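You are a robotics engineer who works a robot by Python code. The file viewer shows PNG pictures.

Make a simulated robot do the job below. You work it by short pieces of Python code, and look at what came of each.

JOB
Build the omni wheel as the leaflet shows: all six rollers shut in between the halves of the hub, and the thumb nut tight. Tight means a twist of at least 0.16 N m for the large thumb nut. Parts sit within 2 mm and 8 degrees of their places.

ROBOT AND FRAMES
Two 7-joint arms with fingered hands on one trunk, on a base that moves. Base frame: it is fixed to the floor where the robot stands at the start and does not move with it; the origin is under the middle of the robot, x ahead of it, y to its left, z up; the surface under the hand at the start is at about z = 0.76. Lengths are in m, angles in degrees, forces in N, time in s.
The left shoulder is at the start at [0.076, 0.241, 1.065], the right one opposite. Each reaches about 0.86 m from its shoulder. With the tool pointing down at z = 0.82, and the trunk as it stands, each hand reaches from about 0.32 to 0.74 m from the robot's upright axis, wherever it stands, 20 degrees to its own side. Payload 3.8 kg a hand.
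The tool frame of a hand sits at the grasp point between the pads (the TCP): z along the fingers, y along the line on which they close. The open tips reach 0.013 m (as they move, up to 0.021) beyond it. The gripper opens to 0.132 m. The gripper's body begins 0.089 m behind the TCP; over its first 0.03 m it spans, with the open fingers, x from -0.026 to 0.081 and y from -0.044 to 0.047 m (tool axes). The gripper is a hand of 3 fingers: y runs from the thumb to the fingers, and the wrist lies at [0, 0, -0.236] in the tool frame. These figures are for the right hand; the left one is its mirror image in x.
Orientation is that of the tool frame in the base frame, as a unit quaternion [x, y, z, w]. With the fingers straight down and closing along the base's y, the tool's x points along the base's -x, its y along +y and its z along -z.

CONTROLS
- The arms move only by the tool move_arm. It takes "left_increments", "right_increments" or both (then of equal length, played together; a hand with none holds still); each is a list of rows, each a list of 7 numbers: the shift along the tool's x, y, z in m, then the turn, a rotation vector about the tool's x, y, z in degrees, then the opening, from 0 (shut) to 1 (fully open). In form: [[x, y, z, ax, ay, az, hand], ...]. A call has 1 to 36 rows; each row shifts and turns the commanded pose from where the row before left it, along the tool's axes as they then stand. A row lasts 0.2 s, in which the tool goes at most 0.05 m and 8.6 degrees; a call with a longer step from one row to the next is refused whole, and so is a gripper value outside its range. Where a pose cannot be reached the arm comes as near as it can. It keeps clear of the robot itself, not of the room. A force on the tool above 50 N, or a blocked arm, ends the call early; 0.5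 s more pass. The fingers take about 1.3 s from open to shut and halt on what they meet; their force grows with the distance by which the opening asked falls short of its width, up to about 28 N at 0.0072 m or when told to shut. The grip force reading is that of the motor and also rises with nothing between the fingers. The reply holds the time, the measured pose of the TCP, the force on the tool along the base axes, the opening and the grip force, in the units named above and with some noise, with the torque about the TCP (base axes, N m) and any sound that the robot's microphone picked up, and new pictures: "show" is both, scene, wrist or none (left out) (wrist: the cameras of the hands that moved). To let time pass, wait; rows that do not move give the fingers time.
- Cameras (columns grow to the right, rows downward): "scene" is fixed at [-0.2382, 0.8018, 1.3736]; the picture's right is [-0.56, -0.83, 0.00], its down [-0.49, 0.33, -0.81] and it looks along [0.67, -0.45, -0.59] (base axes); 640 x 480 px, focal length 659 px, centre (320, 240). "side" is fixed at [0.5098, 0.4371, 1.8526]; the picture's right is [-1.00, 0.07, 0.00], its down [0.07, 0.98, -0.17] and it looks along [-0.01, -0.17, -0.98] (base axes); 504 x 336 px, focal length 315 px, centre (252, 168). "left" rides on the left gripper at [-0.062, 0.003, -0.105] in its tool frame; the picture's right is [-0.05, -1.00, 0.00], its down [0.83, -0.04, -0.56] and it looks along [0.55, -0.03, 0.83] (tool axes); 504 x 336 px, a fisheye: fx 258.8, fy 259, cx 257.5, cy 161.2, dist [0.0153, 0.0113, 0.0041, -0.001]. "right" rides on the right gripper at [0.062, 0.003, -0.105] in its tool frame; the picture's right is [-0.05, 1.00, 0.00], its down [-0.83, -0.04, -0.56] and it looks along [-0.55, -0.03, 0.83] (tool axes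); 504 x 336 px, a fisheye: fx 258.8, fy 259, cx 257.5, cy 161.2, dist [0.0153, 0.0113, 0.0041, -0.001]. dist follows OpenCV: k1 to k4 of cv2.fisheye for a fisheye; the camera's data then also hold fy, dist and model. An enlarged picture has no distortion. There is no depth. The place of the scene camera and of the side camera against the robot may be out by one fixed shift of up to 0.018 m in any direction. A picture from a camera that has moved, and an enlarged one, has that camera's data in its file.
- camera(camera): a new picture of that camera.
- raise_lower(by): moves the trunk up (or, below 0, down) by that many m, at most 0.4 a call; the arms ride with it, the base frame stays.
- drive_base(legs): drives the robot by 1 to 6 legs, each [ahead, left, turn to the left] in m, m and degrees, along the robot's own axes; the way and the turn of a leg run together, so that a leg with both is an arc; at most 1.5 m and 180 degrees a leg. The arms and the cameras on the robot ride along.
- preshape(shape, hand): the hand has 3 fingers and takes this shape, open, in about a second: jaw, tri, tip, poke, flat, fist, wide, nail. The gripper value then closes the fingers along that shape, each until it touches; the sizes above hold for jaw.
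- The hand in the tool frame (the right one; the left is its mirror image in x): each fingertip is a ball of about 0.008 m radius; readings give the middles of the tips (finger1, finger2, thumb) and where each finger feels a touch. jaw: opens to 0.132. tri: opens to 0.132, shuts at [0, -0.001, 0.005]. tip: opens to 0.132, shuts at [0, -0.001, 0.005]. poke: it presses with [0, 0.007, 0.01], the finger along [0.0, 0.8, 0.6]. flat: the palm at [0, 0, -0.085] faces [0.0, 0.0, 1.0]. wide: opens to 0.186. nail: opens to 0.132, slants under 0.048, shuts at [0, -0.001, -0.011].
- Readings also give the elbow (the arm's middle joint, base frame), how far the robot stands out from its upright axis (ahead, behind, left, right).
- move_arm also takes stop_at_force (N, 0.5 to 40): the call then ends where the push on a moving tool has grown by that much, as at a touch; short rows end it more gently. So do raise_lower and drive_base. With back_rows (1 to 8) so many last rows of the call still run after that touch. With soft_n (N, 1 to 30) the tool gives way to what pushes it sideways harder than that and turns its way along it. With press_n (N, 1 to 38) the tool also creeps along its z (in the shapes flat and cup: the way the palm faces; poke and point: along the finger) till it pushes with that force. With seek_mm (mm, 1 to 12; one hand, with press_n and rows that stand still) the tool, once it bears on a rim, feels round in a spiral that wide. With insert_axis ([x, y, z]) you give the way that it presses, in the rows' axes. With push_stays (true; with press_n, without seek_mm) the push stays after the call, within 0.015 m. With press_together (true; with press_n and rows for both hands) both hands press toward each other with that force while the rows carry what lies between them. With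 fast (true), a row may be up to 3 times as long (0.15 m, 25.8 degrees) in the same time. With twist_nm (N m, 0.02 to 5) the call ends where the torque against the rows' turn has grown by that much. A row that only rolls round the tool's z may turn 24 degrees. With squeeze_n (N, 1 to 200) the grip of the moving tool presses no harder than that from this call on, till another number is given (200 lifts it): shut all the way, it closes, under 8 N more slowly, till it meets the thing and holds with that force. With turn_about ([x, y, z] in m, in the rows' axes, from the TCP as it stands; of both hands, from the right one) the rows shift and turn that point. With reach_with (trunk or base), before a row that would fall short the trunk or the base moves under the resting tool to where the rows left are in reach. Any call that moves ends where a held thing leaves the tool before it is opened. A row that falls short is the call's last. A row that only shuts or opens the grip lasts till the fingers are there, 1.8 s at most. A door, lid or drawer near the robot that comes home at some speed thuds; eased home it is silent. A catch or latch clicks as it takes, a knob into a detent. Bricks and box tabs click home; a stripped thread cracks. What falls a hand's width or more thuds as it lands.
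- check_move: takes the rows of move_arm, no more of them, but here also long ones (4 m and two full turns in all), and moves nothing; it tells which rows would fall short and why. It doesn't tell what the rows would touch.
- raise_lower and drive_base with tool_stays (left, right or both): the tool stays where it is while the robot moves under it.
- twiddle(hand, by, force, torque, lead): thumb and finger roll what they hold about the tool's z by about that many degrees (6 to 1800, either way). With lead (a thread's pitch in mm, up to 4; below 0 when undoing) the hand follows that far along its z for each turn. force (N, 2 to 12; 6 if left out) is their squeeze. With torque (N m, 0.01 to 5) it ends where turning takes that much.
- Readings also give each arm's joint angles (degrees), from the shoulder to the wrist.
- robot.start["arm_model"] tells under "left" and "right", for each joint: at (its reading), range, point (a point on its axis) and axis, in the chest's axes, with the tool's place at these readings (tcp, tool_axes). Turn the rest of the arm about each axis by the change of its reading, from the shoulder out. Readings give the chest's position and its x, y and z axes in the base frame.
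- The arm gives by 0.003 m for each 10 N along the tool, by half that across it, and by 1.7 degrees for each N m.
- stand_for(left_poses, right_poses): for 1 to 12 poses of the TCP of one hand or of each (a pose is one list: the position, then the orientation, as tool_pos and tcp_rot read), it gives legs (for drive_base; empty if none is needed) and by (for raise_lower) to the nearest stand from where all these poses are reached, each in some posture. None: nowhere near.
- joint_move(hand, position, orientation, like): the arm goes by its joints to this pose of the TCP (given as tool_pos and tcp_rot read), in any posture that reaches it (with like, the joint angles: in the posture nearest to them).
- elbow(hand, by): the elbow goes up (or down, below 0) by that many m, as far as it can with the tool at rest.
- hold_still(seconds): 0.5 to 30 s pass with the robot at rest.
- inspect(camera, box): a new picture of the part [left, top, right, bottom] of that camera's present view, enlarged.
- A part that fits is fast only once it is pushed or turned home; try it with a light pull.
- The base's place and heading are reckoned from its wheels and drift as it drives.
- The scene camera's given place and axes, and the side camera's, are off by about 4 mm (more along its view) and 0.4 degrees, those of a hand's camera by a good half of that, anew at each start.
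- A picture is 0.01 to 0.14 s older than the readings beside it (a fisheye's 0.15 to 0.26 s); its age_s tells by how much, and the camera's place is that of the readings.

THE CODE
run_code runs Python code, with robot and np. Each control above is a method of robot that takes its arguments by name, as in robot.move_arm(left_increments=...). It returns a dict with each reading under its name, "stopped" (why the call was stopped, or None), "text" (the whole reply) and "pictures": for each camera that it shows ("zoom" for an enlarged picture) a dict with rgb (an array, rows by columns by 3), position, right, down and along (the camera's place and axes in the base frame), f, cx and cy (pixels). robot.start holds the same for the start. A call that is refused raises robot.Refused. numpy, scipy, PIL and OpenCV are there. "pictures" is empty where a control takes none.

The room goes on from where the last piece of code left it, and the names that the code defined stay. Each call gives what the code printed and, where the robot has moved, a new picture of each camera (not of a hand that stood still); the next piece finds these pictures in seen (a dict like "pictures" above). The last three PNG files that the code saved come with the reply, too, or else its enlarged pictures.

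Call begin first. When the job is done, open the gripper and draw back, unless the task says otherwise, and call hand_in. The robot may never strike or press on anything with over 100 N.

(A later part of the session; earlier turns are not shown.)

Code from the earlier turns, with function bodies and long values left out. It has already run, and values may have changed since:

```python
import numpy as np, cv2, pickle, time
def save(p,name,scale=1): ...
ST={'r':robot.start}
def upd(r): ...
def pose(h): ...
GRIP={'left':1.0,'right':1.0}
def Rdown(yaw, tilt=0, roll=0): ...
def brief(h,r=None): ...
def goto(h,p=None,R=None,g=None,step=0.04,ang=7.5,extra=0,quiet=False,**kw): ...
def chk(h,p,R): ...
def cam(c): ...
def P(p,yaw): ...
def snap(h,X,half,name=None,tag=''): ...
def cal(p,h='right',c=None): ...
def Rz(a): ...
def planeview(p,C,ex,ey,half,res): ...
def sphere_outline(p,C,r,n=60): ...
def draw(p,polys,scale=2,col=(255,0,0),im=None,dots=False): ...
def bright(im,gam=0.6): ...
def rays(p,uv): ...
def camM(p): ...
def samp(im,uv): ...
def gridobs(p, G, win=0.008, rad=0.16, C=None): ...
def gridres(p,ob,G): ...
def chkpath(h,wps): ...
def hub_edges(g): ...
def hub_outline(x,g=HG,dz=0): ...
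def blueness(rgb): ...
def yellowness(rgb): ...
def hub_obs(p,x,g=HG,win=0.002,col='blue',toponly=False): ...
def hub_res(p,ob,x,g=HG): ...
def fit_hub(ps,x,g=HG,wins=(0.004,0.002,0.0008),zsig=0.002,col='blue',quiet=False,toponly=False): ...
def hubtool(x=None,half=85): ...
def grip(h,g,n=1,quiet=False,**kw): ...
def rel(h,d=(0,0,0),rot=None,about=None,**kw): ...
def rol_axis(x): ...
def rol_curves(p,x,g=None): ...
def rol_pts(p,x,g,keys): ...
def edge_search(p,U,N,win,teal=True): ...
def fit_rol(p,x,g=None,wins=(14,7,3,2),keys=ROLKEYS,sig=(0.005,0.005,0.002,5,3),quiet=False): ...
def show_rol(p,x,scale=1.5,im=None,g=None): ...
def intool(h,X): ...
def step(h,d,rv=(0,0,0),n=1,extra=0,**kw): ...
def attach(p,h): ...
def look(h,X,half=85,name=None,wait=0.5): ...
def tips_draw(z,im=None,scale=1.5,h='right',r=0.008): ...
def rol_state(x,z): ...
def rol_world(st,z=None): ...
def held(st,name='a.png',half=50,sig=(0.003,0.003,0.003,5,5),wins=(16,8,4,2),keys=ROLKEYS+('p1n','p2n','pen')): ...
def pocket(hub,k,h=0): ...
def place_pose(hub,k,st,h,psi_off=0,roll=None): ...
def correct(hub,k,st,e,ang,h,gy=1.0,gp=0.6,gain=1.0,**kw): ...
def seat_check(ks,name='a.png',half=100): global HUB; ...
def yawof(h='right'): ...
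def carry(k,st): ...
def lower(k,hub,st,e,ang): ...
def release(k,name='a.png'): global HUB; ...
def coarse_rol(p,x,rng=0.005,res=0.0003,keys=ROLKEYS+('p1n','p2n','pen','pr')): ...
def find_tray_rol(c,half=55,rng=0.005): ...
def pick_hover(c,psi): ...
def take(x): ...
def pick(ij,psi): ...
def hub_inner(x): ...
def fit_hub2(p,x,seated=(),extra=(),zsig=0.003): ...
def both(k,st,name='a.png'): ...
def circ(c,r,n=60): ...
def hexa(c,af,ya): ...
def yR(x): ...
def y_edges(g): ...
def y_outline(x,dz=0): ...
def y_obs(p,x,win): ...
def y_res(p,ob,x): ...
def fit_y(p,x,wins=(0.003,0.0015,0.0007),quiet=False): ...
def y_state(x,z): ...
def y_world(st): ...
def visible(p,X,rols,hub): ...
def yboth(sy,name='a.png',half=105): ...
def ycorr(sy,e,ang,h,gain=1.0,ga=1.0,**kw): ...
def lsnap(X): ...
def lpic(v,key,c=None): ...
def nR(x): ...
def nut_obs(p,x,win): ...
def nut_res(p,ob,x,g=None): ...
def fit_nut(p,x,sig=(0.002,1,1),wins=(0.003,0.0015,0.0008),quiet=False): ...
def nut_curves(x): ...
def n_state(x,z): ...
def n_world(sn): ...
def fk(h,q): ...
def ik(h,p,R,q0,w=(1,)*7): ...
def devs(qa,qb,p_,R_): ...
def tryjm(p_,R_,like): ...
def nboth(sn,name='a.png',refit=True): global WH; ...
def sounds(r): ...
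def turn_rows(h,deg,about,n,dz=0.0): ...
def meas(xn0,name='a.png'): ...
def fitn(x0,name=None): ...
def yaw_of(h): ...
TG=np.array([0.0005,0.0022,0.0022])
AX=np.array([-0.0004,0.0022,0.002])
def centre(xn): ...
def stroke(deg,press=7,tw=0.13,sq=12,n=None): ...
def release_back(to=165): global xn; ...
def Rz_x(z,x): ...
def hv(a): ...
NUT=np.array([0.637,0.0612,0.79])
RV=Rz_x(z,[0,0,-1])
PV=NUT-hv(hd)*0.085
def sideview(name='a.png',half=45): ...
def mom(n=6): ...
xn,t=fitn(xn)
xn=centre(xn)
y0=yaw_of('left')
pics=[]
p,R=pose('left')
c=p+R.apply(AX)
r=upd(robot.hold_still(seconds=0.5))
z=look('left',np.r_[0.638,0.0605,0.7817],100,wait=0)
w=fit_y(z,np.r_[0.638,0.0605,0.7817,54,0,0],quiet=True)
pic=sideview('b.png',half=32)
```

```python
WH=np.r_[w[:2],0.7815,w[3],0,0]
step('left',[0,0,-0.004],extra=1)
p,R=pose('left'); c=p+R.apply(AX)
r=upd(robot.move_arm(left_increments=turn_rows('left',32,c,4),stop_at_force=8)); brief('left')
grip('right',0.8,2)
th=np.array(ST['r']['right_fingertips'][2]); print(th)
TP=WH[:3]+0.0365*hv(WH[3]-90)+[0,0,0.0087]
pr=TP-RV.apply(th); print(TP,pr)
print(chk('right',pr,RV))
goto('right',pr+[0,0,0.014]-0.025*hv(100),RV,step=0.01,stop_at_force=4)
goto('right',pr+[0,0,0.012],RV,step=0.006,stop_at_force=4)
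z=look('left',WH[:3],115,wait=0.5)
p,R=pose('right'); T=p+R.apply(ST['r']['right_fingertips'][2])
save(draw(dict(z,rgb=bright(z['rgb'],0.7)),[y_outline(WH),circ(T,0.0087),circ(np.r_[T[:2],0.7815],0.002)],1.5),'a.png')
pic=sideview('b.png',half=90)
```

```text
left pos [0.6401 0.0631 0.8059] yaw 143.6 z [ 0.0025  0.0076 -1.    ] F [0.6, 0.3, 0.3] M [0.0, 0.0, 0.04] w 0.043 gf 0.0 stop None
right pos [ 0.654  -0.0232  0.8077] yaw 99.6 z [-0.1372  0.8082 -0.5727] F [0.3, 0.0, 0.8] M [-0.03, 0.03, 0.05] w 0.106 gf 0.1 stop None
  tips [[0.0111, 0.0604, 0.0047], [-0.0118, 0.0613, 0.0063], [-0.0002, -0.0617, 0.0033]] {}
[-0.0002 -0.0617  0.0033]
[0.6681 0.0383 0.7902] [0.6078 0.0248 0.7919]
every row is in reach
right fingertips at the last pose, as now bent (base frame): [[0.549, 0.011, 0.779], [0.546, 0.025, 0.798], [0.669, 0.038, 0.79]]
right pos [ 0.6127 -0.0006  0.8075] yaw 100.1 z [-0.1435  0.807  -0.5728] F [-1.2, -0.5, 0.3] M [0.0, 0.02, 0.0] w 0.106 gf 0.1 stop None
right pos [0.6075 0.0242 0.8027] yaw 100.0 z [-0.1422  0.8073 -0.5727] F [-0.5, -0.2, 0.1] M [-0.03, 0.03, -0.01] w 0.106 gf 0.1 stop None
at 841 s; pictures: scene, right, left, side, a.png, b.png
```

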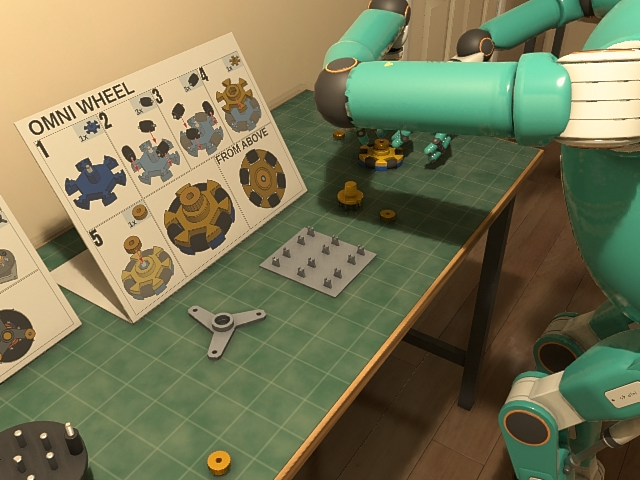

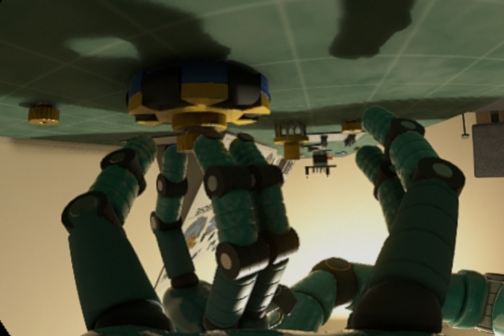

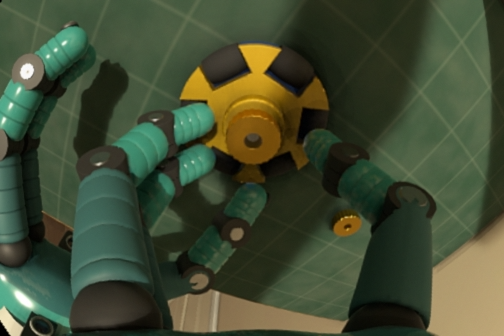

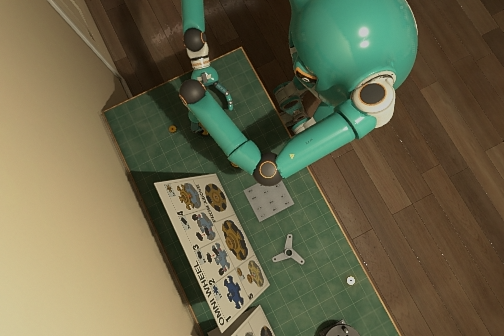

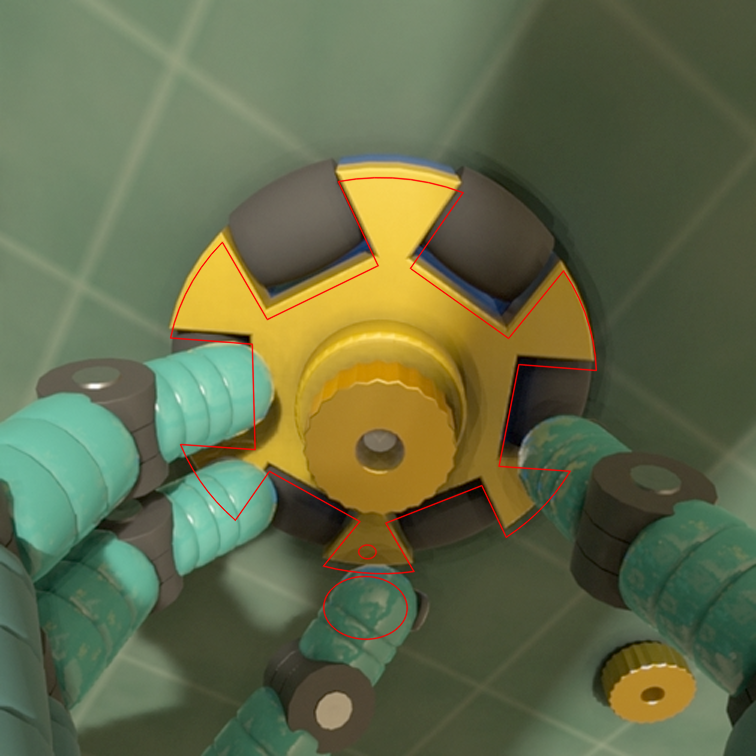

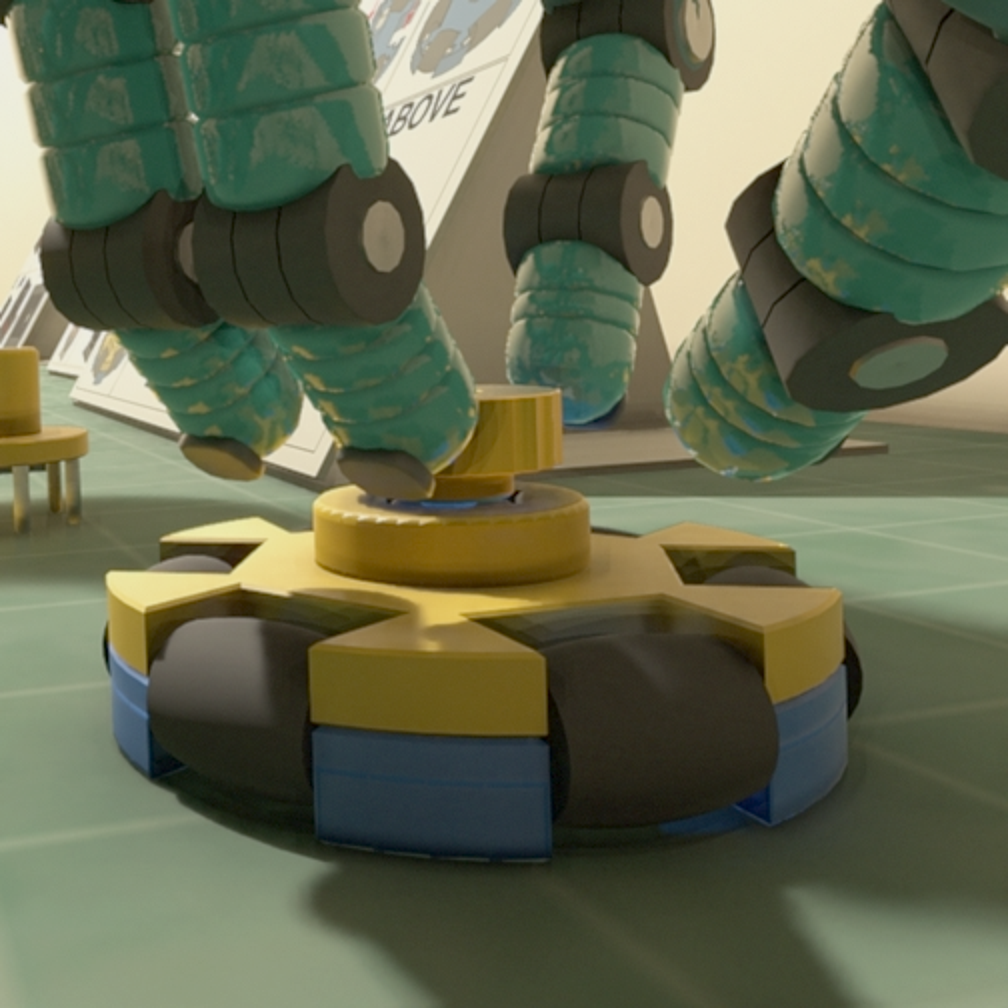

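```python
rel('right',(0,0,-0.016),step=0.002,stop_at_force=4)
for k in range(5):
    r=upd(robot.hold_still(seconds=0.5)); F=np.array(r['right_mean force']); print(F,r['right_tool_pos'],r['right_fingertips'][2],r.get('right_touch'))
    if F[2]>10.5: break
    R=pose('right')[1]
    step('right',R.inv().apply([0,0,-min(0.0015,max(0.0006,(12-F[2])*0.0002))]),extra=1)
pic=sideview('b.png',half=90)
```

```text
right pos [0.6067 0.0253 0.7893] yaw 100.2 z [-0.1431  0.8096 -0.5693] F [-0.6, 0.4, 2.9] M [0.03, -0.17, 0.02] w 0.106 gf 0.1 stop None
[-0.49  0.2   2.67] [0.6067, 0.0253, 0.7891] [-0.0002, -0.0617, 0.0033] [None, None, [0.0058, -0.0656, 0.0096]]
[0.21 1.05 3.63] [0.6079, 0.0248, 0.7876] [0.0001, -0.0616, 0.0028] [None, None, [0.0056, -0.0666, 0.0088]]
[-0.48  0.99  6.3 ] [0.608, 0.0257, 0.7879] [0.0002, -0.0618, 0.0044] [None, None, [0.0063, -0.0659, 0.0088]]
[-0.01  0.21  6.86] [0.6081, 0.0256, 0.7875] [0.0002, -0.0618, 0.0044] [None, None, [0.0054, -0.0641, 0.0097]]
[-0.01 -0.3   8.78] [0.6083, 0.0268, 0.7871] [0.0002, -0.0618, 0.0044] [None, None, [0.0046, -0.0639, 0.0075]]
at 849 s; pictures: scene, right, side, b.png
```

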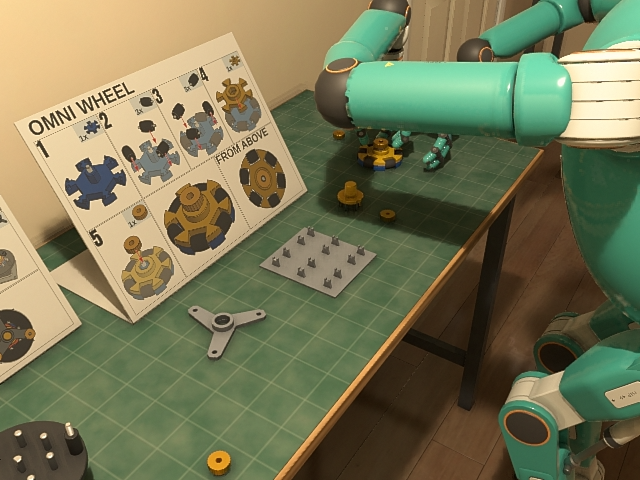

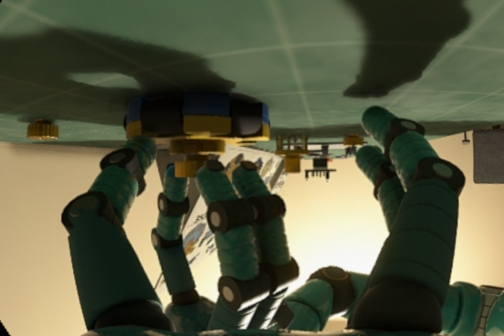

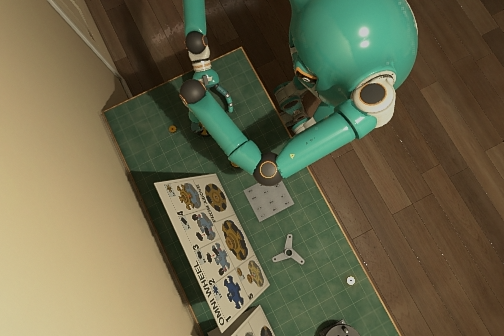

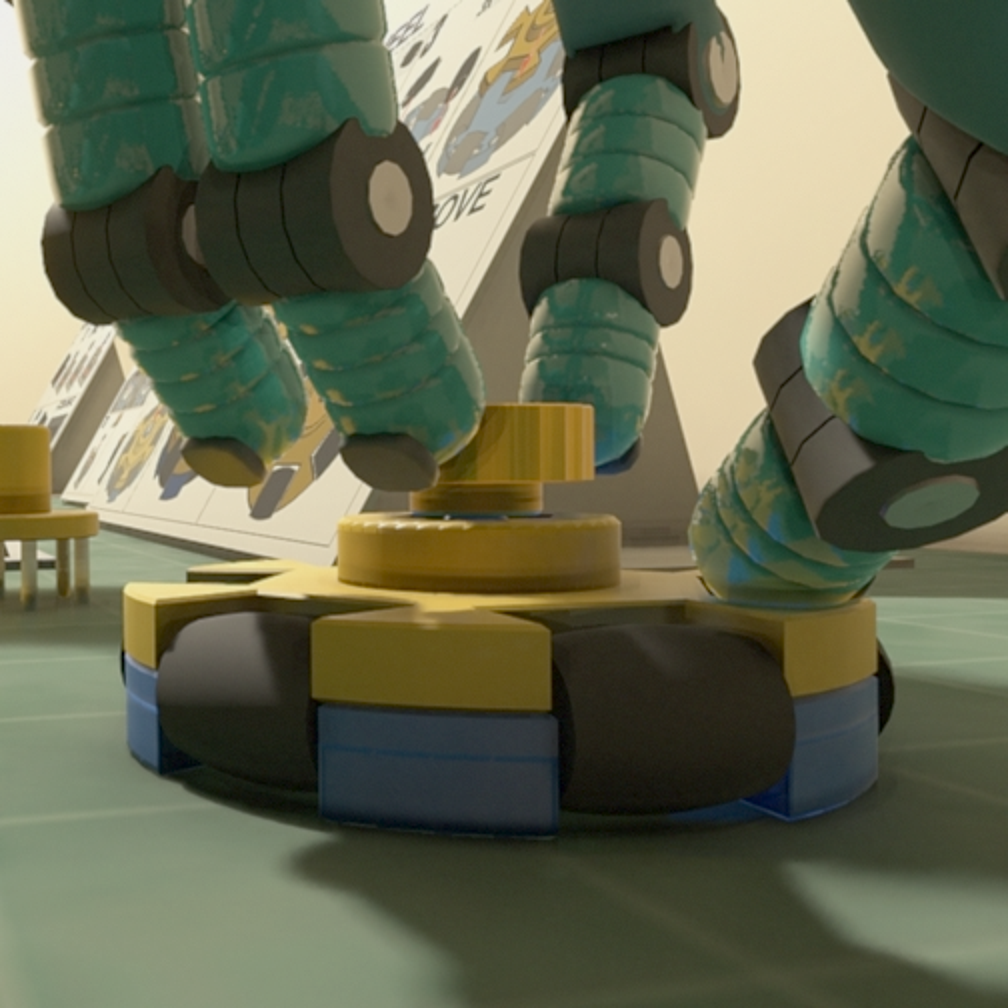

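```python
r=upd(robot.hold_still(seconds=0.5)); print(r['right_mean force'])
p,R=pose('left'); c=p+R.apply(AX)
r=upd(robot.move_arm(left_increments=turn_rows('left',16,c,2),stop_at_force=6)); print(r['stopped'])
TG[2]=0.0040
xn=centre(np.r_[WH[:2],0.8003,0,0])
r=upd(robot.move_arm(left_increments=[[0,0,0,0,0,0,0.0]],squeeze_n=20)); GRIP['left']=0.0
print(r['left_touch'],mom(5),ST['r']['right_ft_force'])
def sv(): return bright(look('right',NUT,60,wait=0)['rgb'][::-1,::-1].copy(),0.65)
def turnlog(steps,lim=0.24):
    p,R=pose('left'); c=p+R.apply(AX); y0=yaw_of('left'); pics=[sv()]
    for k,d in enumerate(steps):
        r=upd(robot.move_arm(left_increments=turn_rows('left',-d,c,max(2,int(np.ceil(d/3))),dz=-0.00125*d/360)))
        m=mom(6)
        print(k,r['stopped'],sounds(r),'deg',round((y0-yaw_of('left'))%360,1),'Mend',r['left_moment'][2],m,'right F',ST['r']['right_ft_force'])
        pics.append(sv())
        if m[0][2]>lim or r['stopped']: break
    pics=pics[:1]+pics[-5:] if len(pics)>6 else pics
    while len(pics)<6: pics.append(pics[0]*0)
    save(np.vstack([np.hstack(pics[:3]),np.hstack(pics[3:])]),'a.png')
turnlog([4,3,3,3,3])
```

```text
[-0.14, 0.07, 9.45]
None
nut [ 0.6416  0.0618  0.8003 -0.1884  0.0229] in tool [3.1 1.3 6.1]
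nut [ 0.6407  0.0605  0.7992 -0.1295  0.0338] in tool [1.  2.2 4.6]
[[-0.008, 0.0141, 0.0044], [0.0091, 0.0129, 0.0056], [0.0005, -0.0105, 0.0041]] (array([-0.01 , -0.006,  0.024]), array([0.6, 1.4, 0.2])) [0.1, -0.2, 9.8]
0 None [] deg 4.1 Mend 0.05 (array([-0.022,  0.003,  0.075]), array([ 2. , -0.1,  0.2])) right F [-0.7, 0.1, 9.5]
1 None [] deg 6.8 Mend 0.14 (array([-0.008,  0.007,  0.142]), array([ 2.6, -0.3, -0.2])) right F [-0.7, -0.2, 9.8]
2 None [] deg 9.7 Mend 0.15 (array([0.   , 0.005, 0.162]), array([ 2.6, -0.7,  0.1])) right F [-1.6, -1.8, 9.9]
3 None [] deg 12.7 Mend 0.22 (array([-0.002, -0.015,  0.198]), array([2.3, 0.4, 0.1])) right F [-0.2, -0.4, 9.4]
4 None [] deg 15.6 Mend 0.19 (array([ 0.028, -0.005,  0.243]), array([ 2.3,  0. , -0. ])) right F [-0.6, 1.0, 8.0]
at 869 s; pictures: scene, left, side, a.png
```

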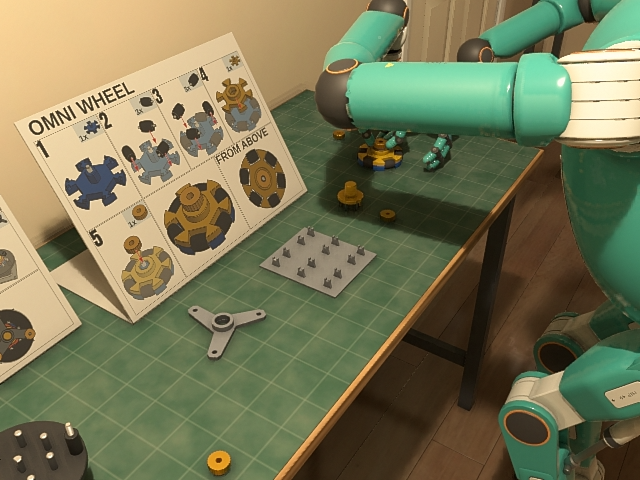

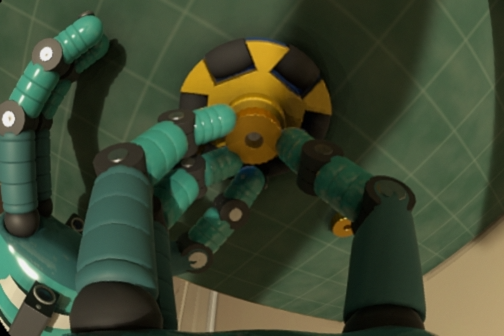

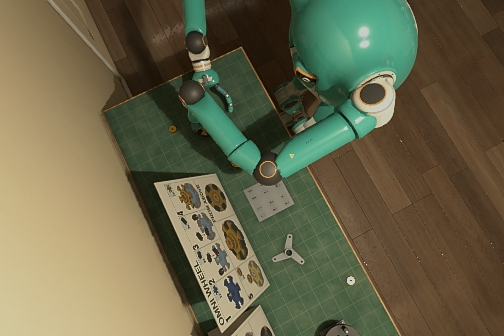

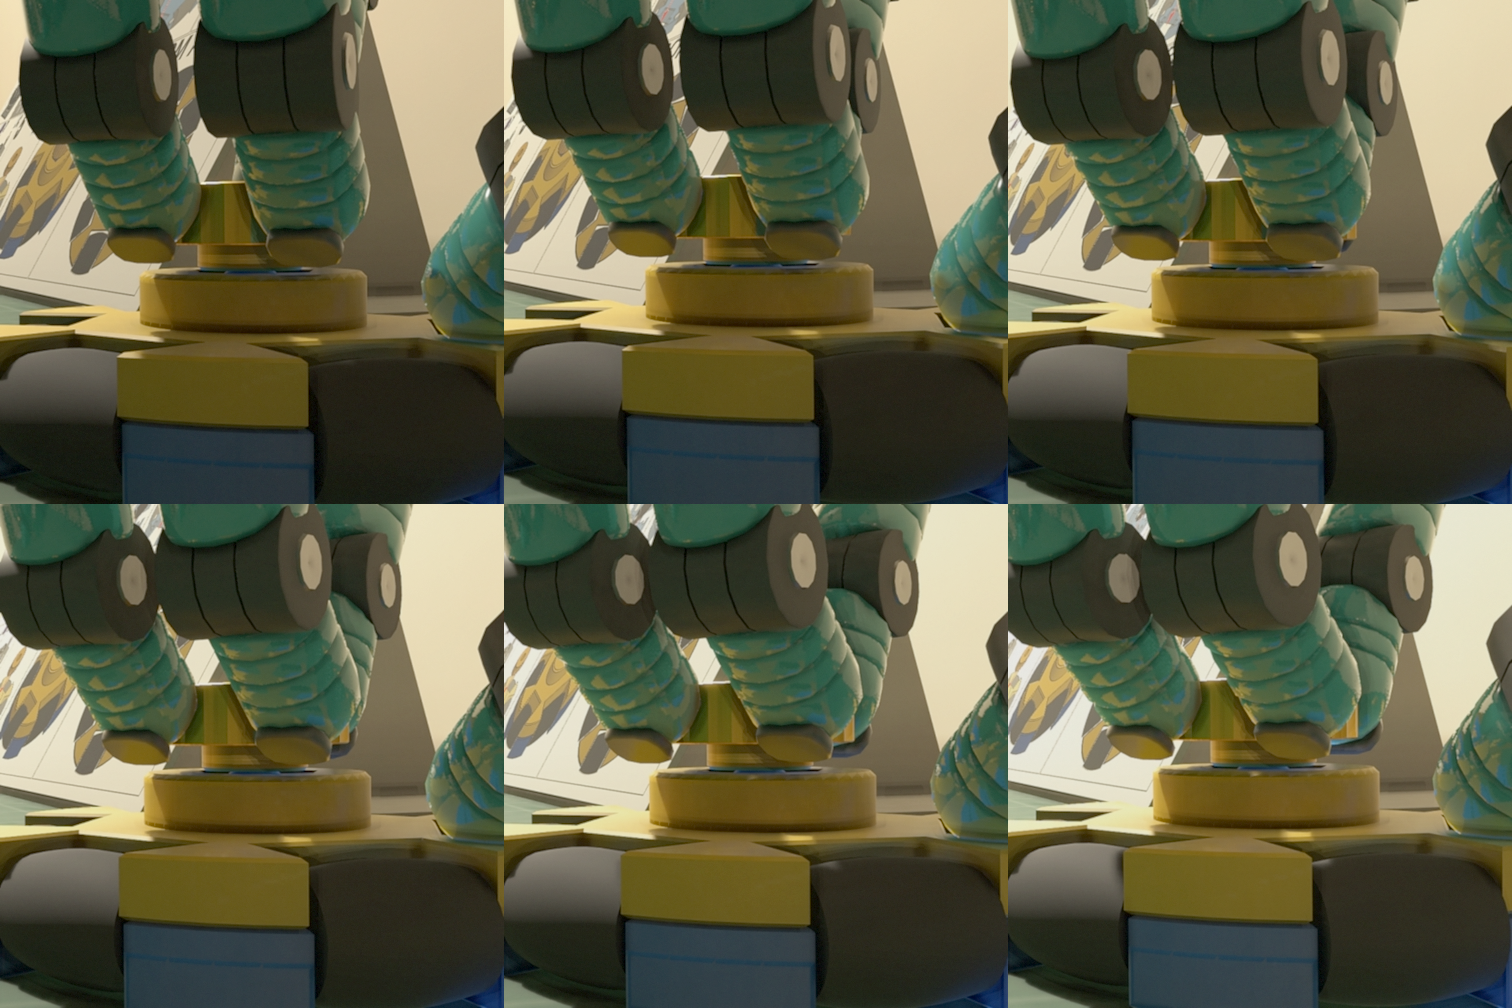

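```python
print(mom(12))
r=upd(robot.move_arm(left_increments=[[0,0,0,0,0,0,0.0]]*2,squeeze_n=26)); print(mom(6))
turnlog([2,2],lim=0.265)
print(mom(12)); print(ST['r']['text'])
```

```text
(array([ 0.009, -0.006,  0.222]), array([ 2.2,  0.2, -0. ]))
(array([ 0.022, -0.013,  0.222]), array([2.3, 0.2, 0. ]))
0 None [] deg 2.0 Mend 0.26 (array([ 0.028, -0.03 ,  0.26 ]), array([ 4.2, -0.3,  0. ])) right F [-0.9, -0.4, 9.0]
1 None [] deg 4.2 Mend 0.28 (array([ 0.02 , -0.027,  0.242]), array([3.9, 1.4, 0.1])) right F [-2.1, -1.7, 10.7]
(array([ 0.029, -0.035,  0.158]), array([3.6, 2.2, 0.1]))
time_s: 884.4
left_tool_pos: [0.6426, 0.063, 0.8037]
left_tcp_rot: [0.939, -0.343, 0.003, -0.002]
left_ft_force: [3.6, 2.6, -1.0]
left_mean force: [4.22, 1.53, 0.0]
left_moment: [0.01, -0.06, 0.18]
left_width: 0.0177
left_grip_force: 25.5
left_shape: tip
left_fingertips: [[-0.0126, 0.0193, 0.0046], [0.0121, 0.0153, 0.0047], [0.0001, -0.0171, 0.0039]]
left_touch: [[-0.0094, 0.0139, 0.0046], [0.0086, 0.0125, 0.0046], [0.0002, -0.011, 0.0043]]
left_joint angles: [101.8, 31.0, -65.1, 87.7, -101.8, 95.1, 104.4]
left_elbow: [0.4457, 0.2879, 1.0168]
right_tool_pos: [0.6075, 0.0264, 0.7874]
right_tcp_rot: [0.681, -0.564, -0.351, -0.309]
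right_ft_force: [-2.5, -2.2, 10.9]
right_mean force: [-2.4, -2.07, 10.54]
right_moment: [0.15, -0.6, -0.13]
right_width: 0.1064
right_grip_force: 0.1
right_shape: jaw
right_fingertips: [[0.0111, 0.0604, 0.0047], [-0.0118, 0.0613, 0.0063], [0.0001, -0.062, 0.0041]]
right_touch: [-, -, [0.0042, -0.0627, 0.0086]]
right_joint angles: [71.6, 70.9, -64.7, 119.9, 89.4, -23.7, -116.3]
right_elbow: [0.606, -0.4543, 0.9955]
left joints allow a turn about the tool's z of: [270.0, -70.0]
trunk travel left (down, up): [-0.376, 0.106]
robot x, y, heading: [0.1719, -0.1039, 22.2]
stands out: [0.561, 0.28, 0.325, 0.553]
chest position: [0.2071, -0.0912, 1.0767]
chest axes: [[0.8281, 0.336, -0.4488], [-0.3759, 0.9266, 0.0], [0.4159, 0.1687, 0.8936]]
at 884 s; pictures: scene, left, side, a.png
```

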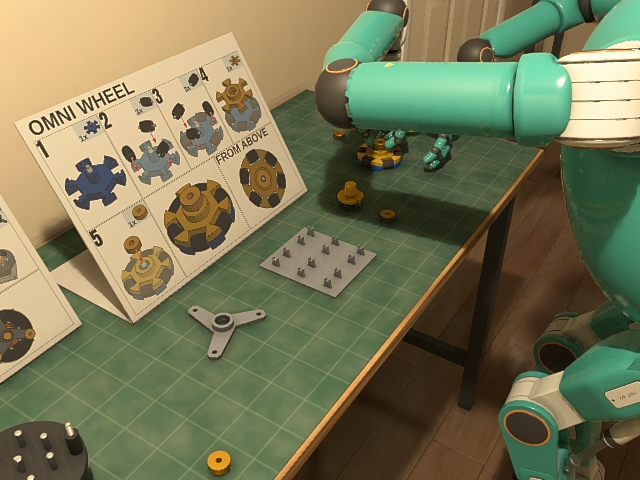

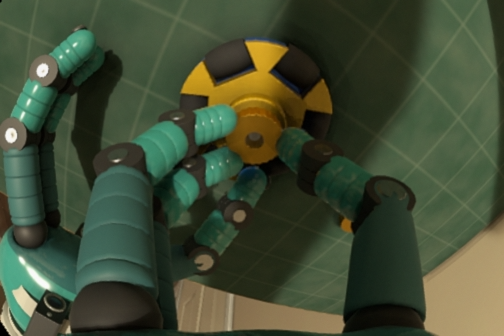

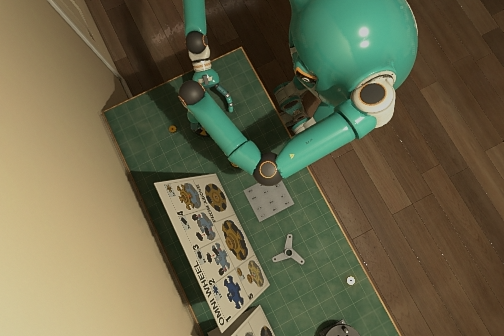

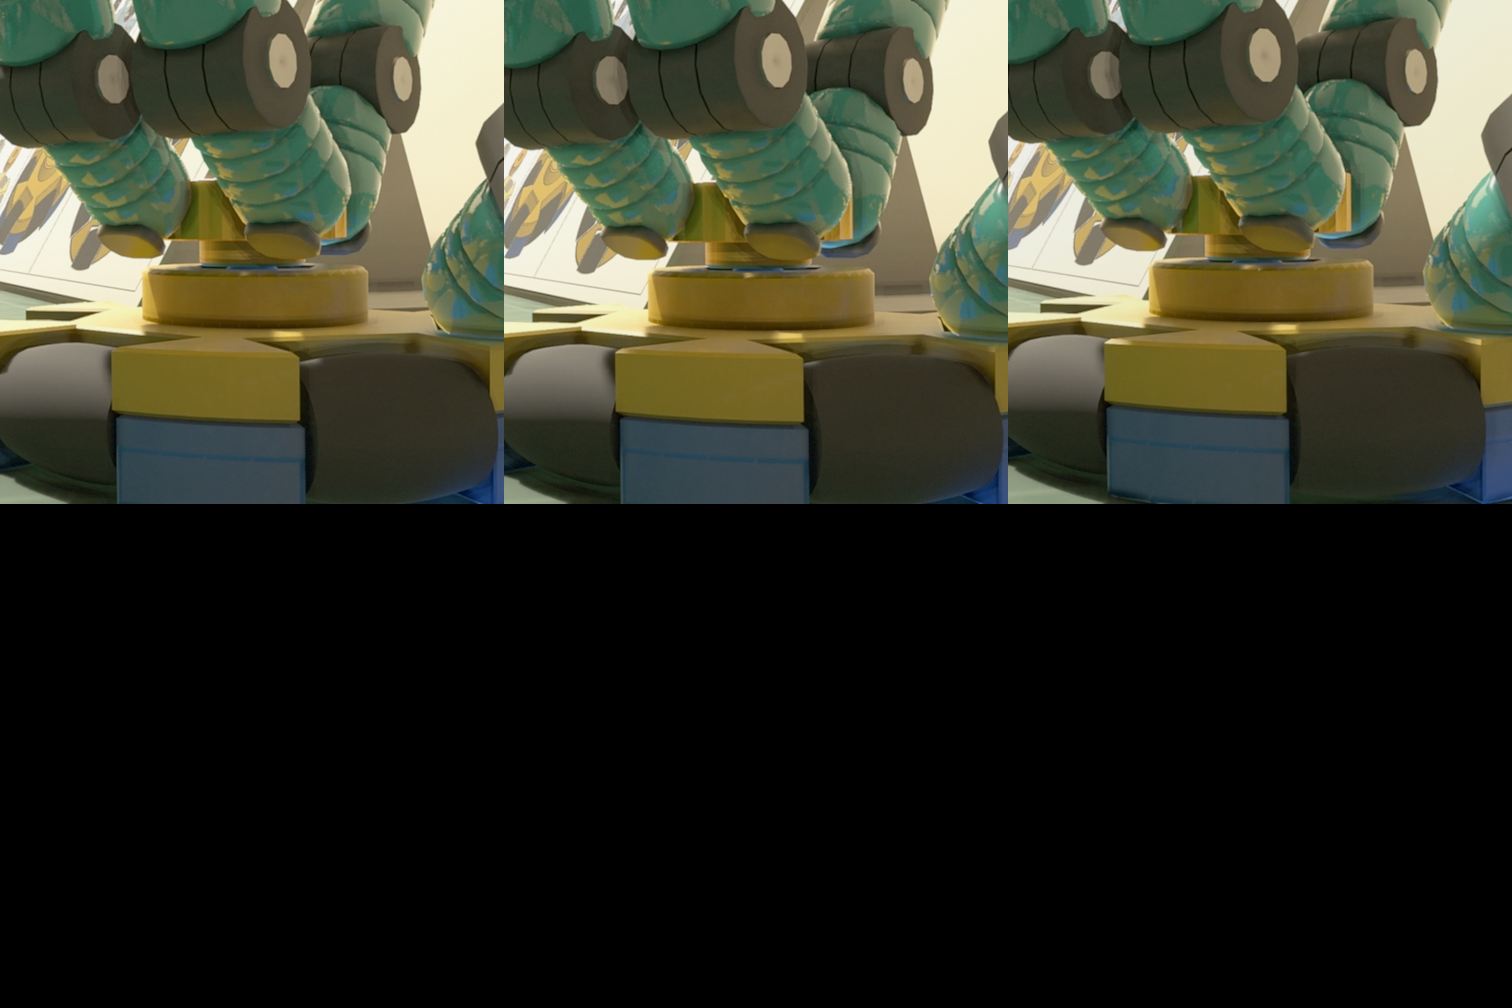

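```python
r=grip('left',0.36,3); print(sounds(ST['r']))
rel('left',(0,0,0.015),step=0.005,stop_at_force=6)
rel('right',(0,0,0.006),step=0.0015)
rel('right',(0,0,0.012),step=0.004); print(sounds(ST['r']))
rel('left',(0,0,0.045),step=0.015)
goto('right',np.r_[PV[:2],0.803]-0.0*hv(100),RV,step=0.01,stop_at_force=4)
pic=sideview('b.png',half=70)
pic=sideview('c.png',half=28)
z=look('left',WH[:3],75,wait=0.5); w=fit_y(z,np.r_[WH[:3],WH[3]-3,0,0],quiet=True); print(w)
save(bright(z['rgb'],0.7),'a.png',2)
```

```text
left pos [0.6439 0.0636 0.8034] yaw 139.9 z [ 0.007   0.0017 -1.    ] F [0.7, -0.3, 0.4] M [0.0, -0.01, 0.01] w 0.048 gf 0.0 stop None
  tips [[-0.0121, 0.0319, 0.0047], [0.0123, 0.0319, 0.0055], [0.0, -0.0335, 0.0051]] {'right_touch': [None, None, [0.0052, -0.063, 0.008]]}
[]
left pos [0.6419 0.0626 0.8197] yaw 139.9 z [ 0.0089  0.001  -1.    ] F [-0.5, 0.0, -0.6] M [0.02, -0.01, -0.02] w 0.048 gf 0.0 stop None
right pos [0.6079 0.0262 0.789 ] yaw 99.9 z [-0.1356  0.8105 -0.5698] F [0.8, 0.0, 2.4] M [0.06, -0.2, -0.01] w 0.1061 gf 0.0 stop None
right pos [0.6066 0.0241 0.7993] yaw 99.9 z [-0.141   0.8082 -0.5718] F [-0.5, 0.1, -0.1] M [0.02, -0.02, 0.01] w 0.1058 gf 0.1 stop None
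[]
left pos [0.6444 0.0637 0.863 ] yaw 139.9 z [ 0.0082 -0.0009 -1.    ] F [0.0, -0.2, -0.6] M [0.02, 0.01, 0.02] w 0.048 gf 0.1 stop None
right pos [ 0.6528 -0.0225  0.8029] yaw 100.0 z [-0.1423  0.8088 -0.5707] F [-1.0, 1.4, 0.3] M [0.01, 0.01, 0.03] w 0.1058 gf 0.1 stop None
[ 0.6413  0.0634  0.7823 44.9148  0.15    0.2076]
at 895 s; pictures: scene, right, left, side, b.png, c.png, a.png
```

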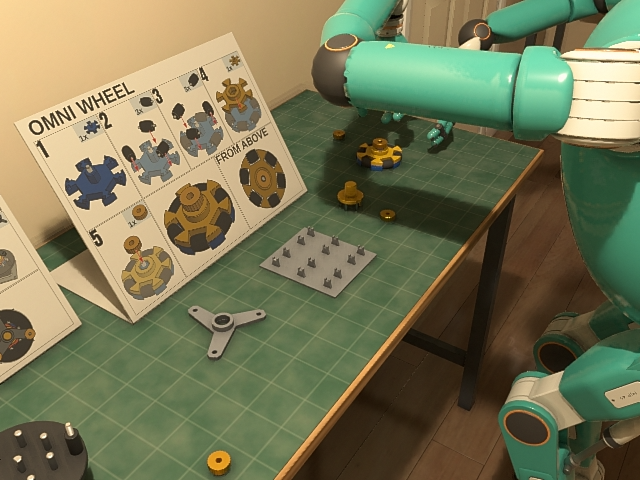

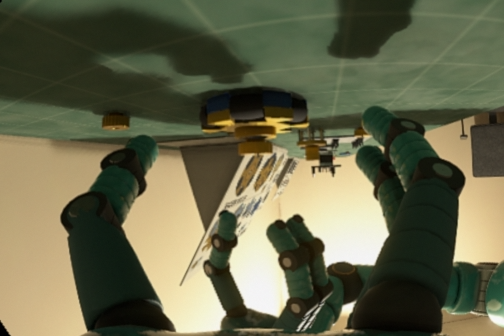

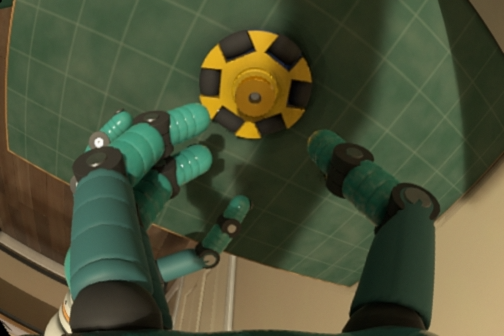

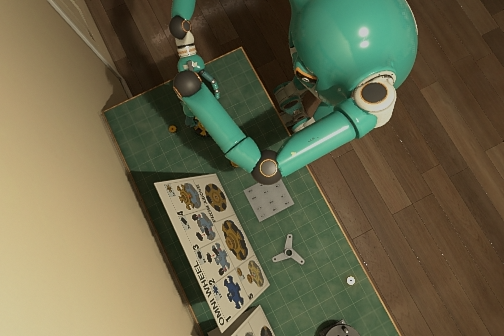

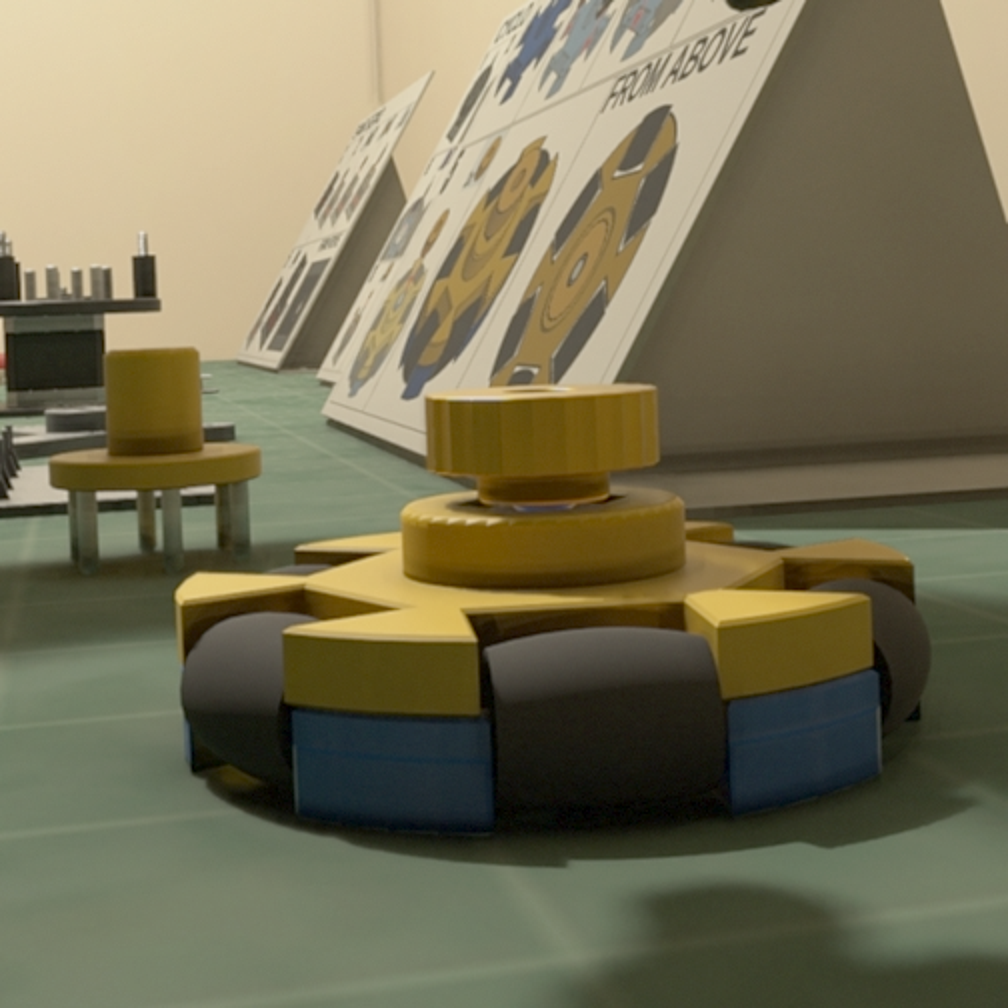

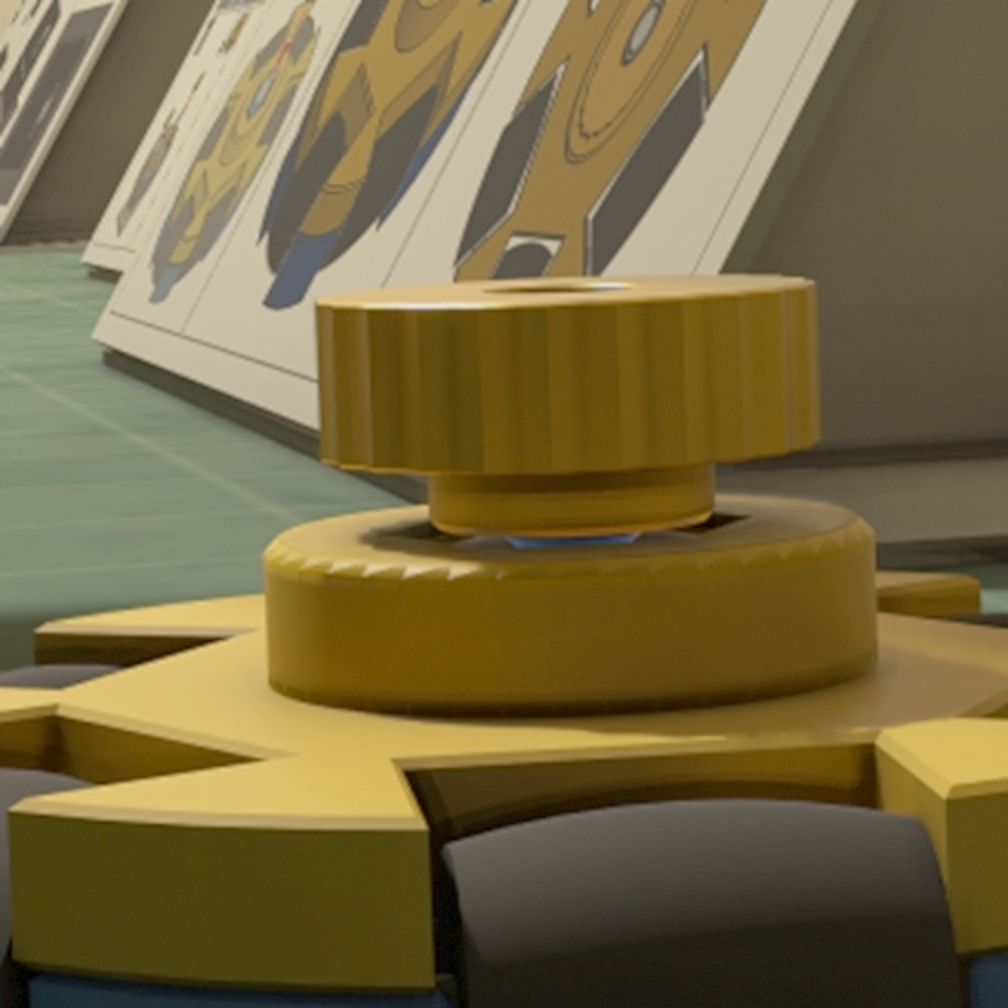

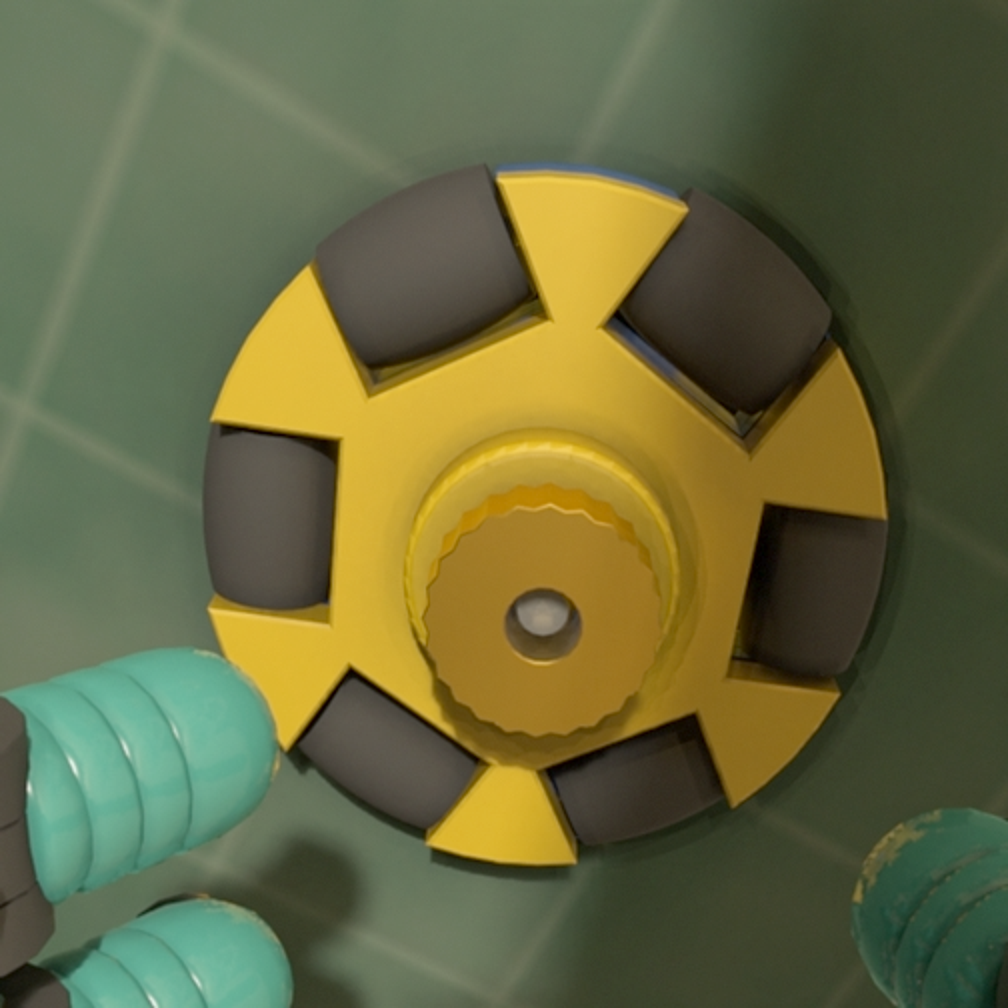

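```python
goto('right',np.array([0.665,-0.08,0.89]),RV,step=0.02)
goto('right',np.array([0.68,-0.17,0.93]),Rdown(60),g=1.0)
goto('right',np.array([0.66,-0.25,0.95]),Rdown(0))
p,R=pose('left')
goto('left',np.array([0.62,0.07,0.96]),Rdown(100),step=0.03)
print(chk('left',np.array([0.52,0.13,1.0]),Rdown(40)))
```

```text
right pos [ 0.6646 -0.0774  0.8925] yaw 99.7 z [-0.1374  0.8041 -0.5784] F [0.0, 0.6, -0.2] M [-0.02, 0.01, 0.01] w 0.1058 gf 0.1 stop None
right pos [ 0.6792 -0.1725  0.9278] yaw 59.7 z [ 0.0027 -0.0007 -1.    ] F [-0.5, 0.6, 0.0] M [0.01, 0.02, 0.02] w 0.1319 gf 0.1 stop None
right pos [ 0.6618 -0.2492  0.9507] yaw 0.1 z [-0.002 -0.002 -1.   ] F [0.5, 0.3, -0.1] M [0.02, -0.01, 0.02] w 0.1319 gf 0.1 stop None
left pos [0.6187 0.0684 0.9607] yaw 99.7 z [-0.0082 -0.0035 -1.    ] F [0.3, 0.2, 0.3] M [0.0, 0.0, 0.03] w 0.048 gf 0.1 stop None
every row is in reach
left fingertips at the last pose, as now bent (base frame): [[0.509, 0.162, 0.995], [0.49, 0.147, 0.995], [0.542, 0.105, 0.996]]
at 903 s; pictures: scene, right, left, side
```

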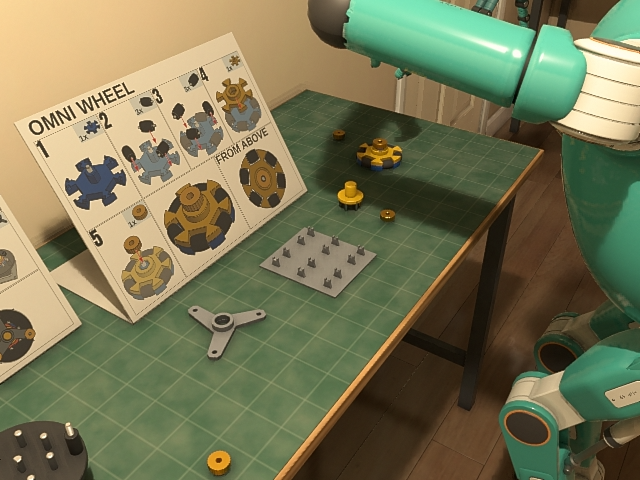

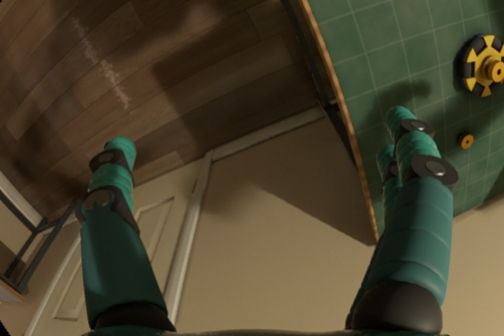

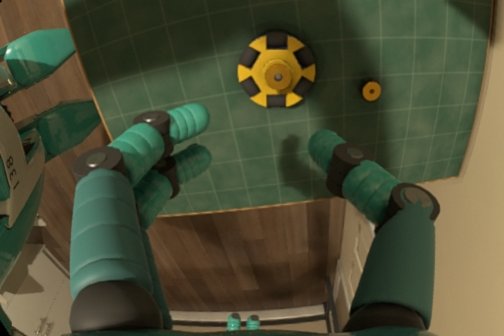

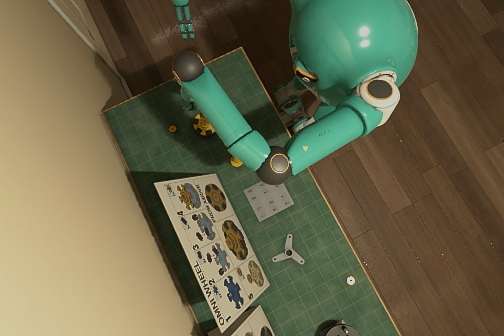

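```python
goto('left',np.array([0.52,0.12,0.99]),Rdown(60),g=1.0,step=0.03)
upd(robot.hold_still(seconds=2.0)); brief('left'); brief('right')
a=robot.inspect(camera='scene',box=[150,130,320,270])['pictures']['zoom']['rgb']
b=robot.inspect(camera='scene',box=[345,128,415,180])['pictures']['zoom']['rgb']
save(np.hstack([cv2.resize(a,(640,520)),cv2.resize(b,(700,520))]),'a.png')
now=robot.camera(camera='scene')['pictures']['scene']['rgb']
save(np.hstack([robot.start['pictures']['scene']['rgb'],now]),'b.png')
```

```text
left pos [0.5196 0.1203 0.9903] yaw 59.9 z [ 0.0049  0.0075 -1.    ] F [0.5, -0.2, 0.0] M [0.03, 0.01, 0.03] w 0.1321 gf 0.0 stop None
left pos [0.5199 0.12   0.9905] yaw 60.1 z [ 0.0022  0.0082 -1.    ] F [-0.2, 0.1, 0.5] M [0.01, -0.01, -0.03] w 0.1321 gf 0.0 stop None
right pos [ 0.6615 -0.2493  0.9509] yaw 0.3 z [-0.002 -0.002 -1.   ] F [-0.6, 0.0, 0.9] M [0.0, 0.01, -0.01] w 0.1319 gf 0.0 stop None
at 906 s; pictures: scene, left, side, a.png, b.png
```

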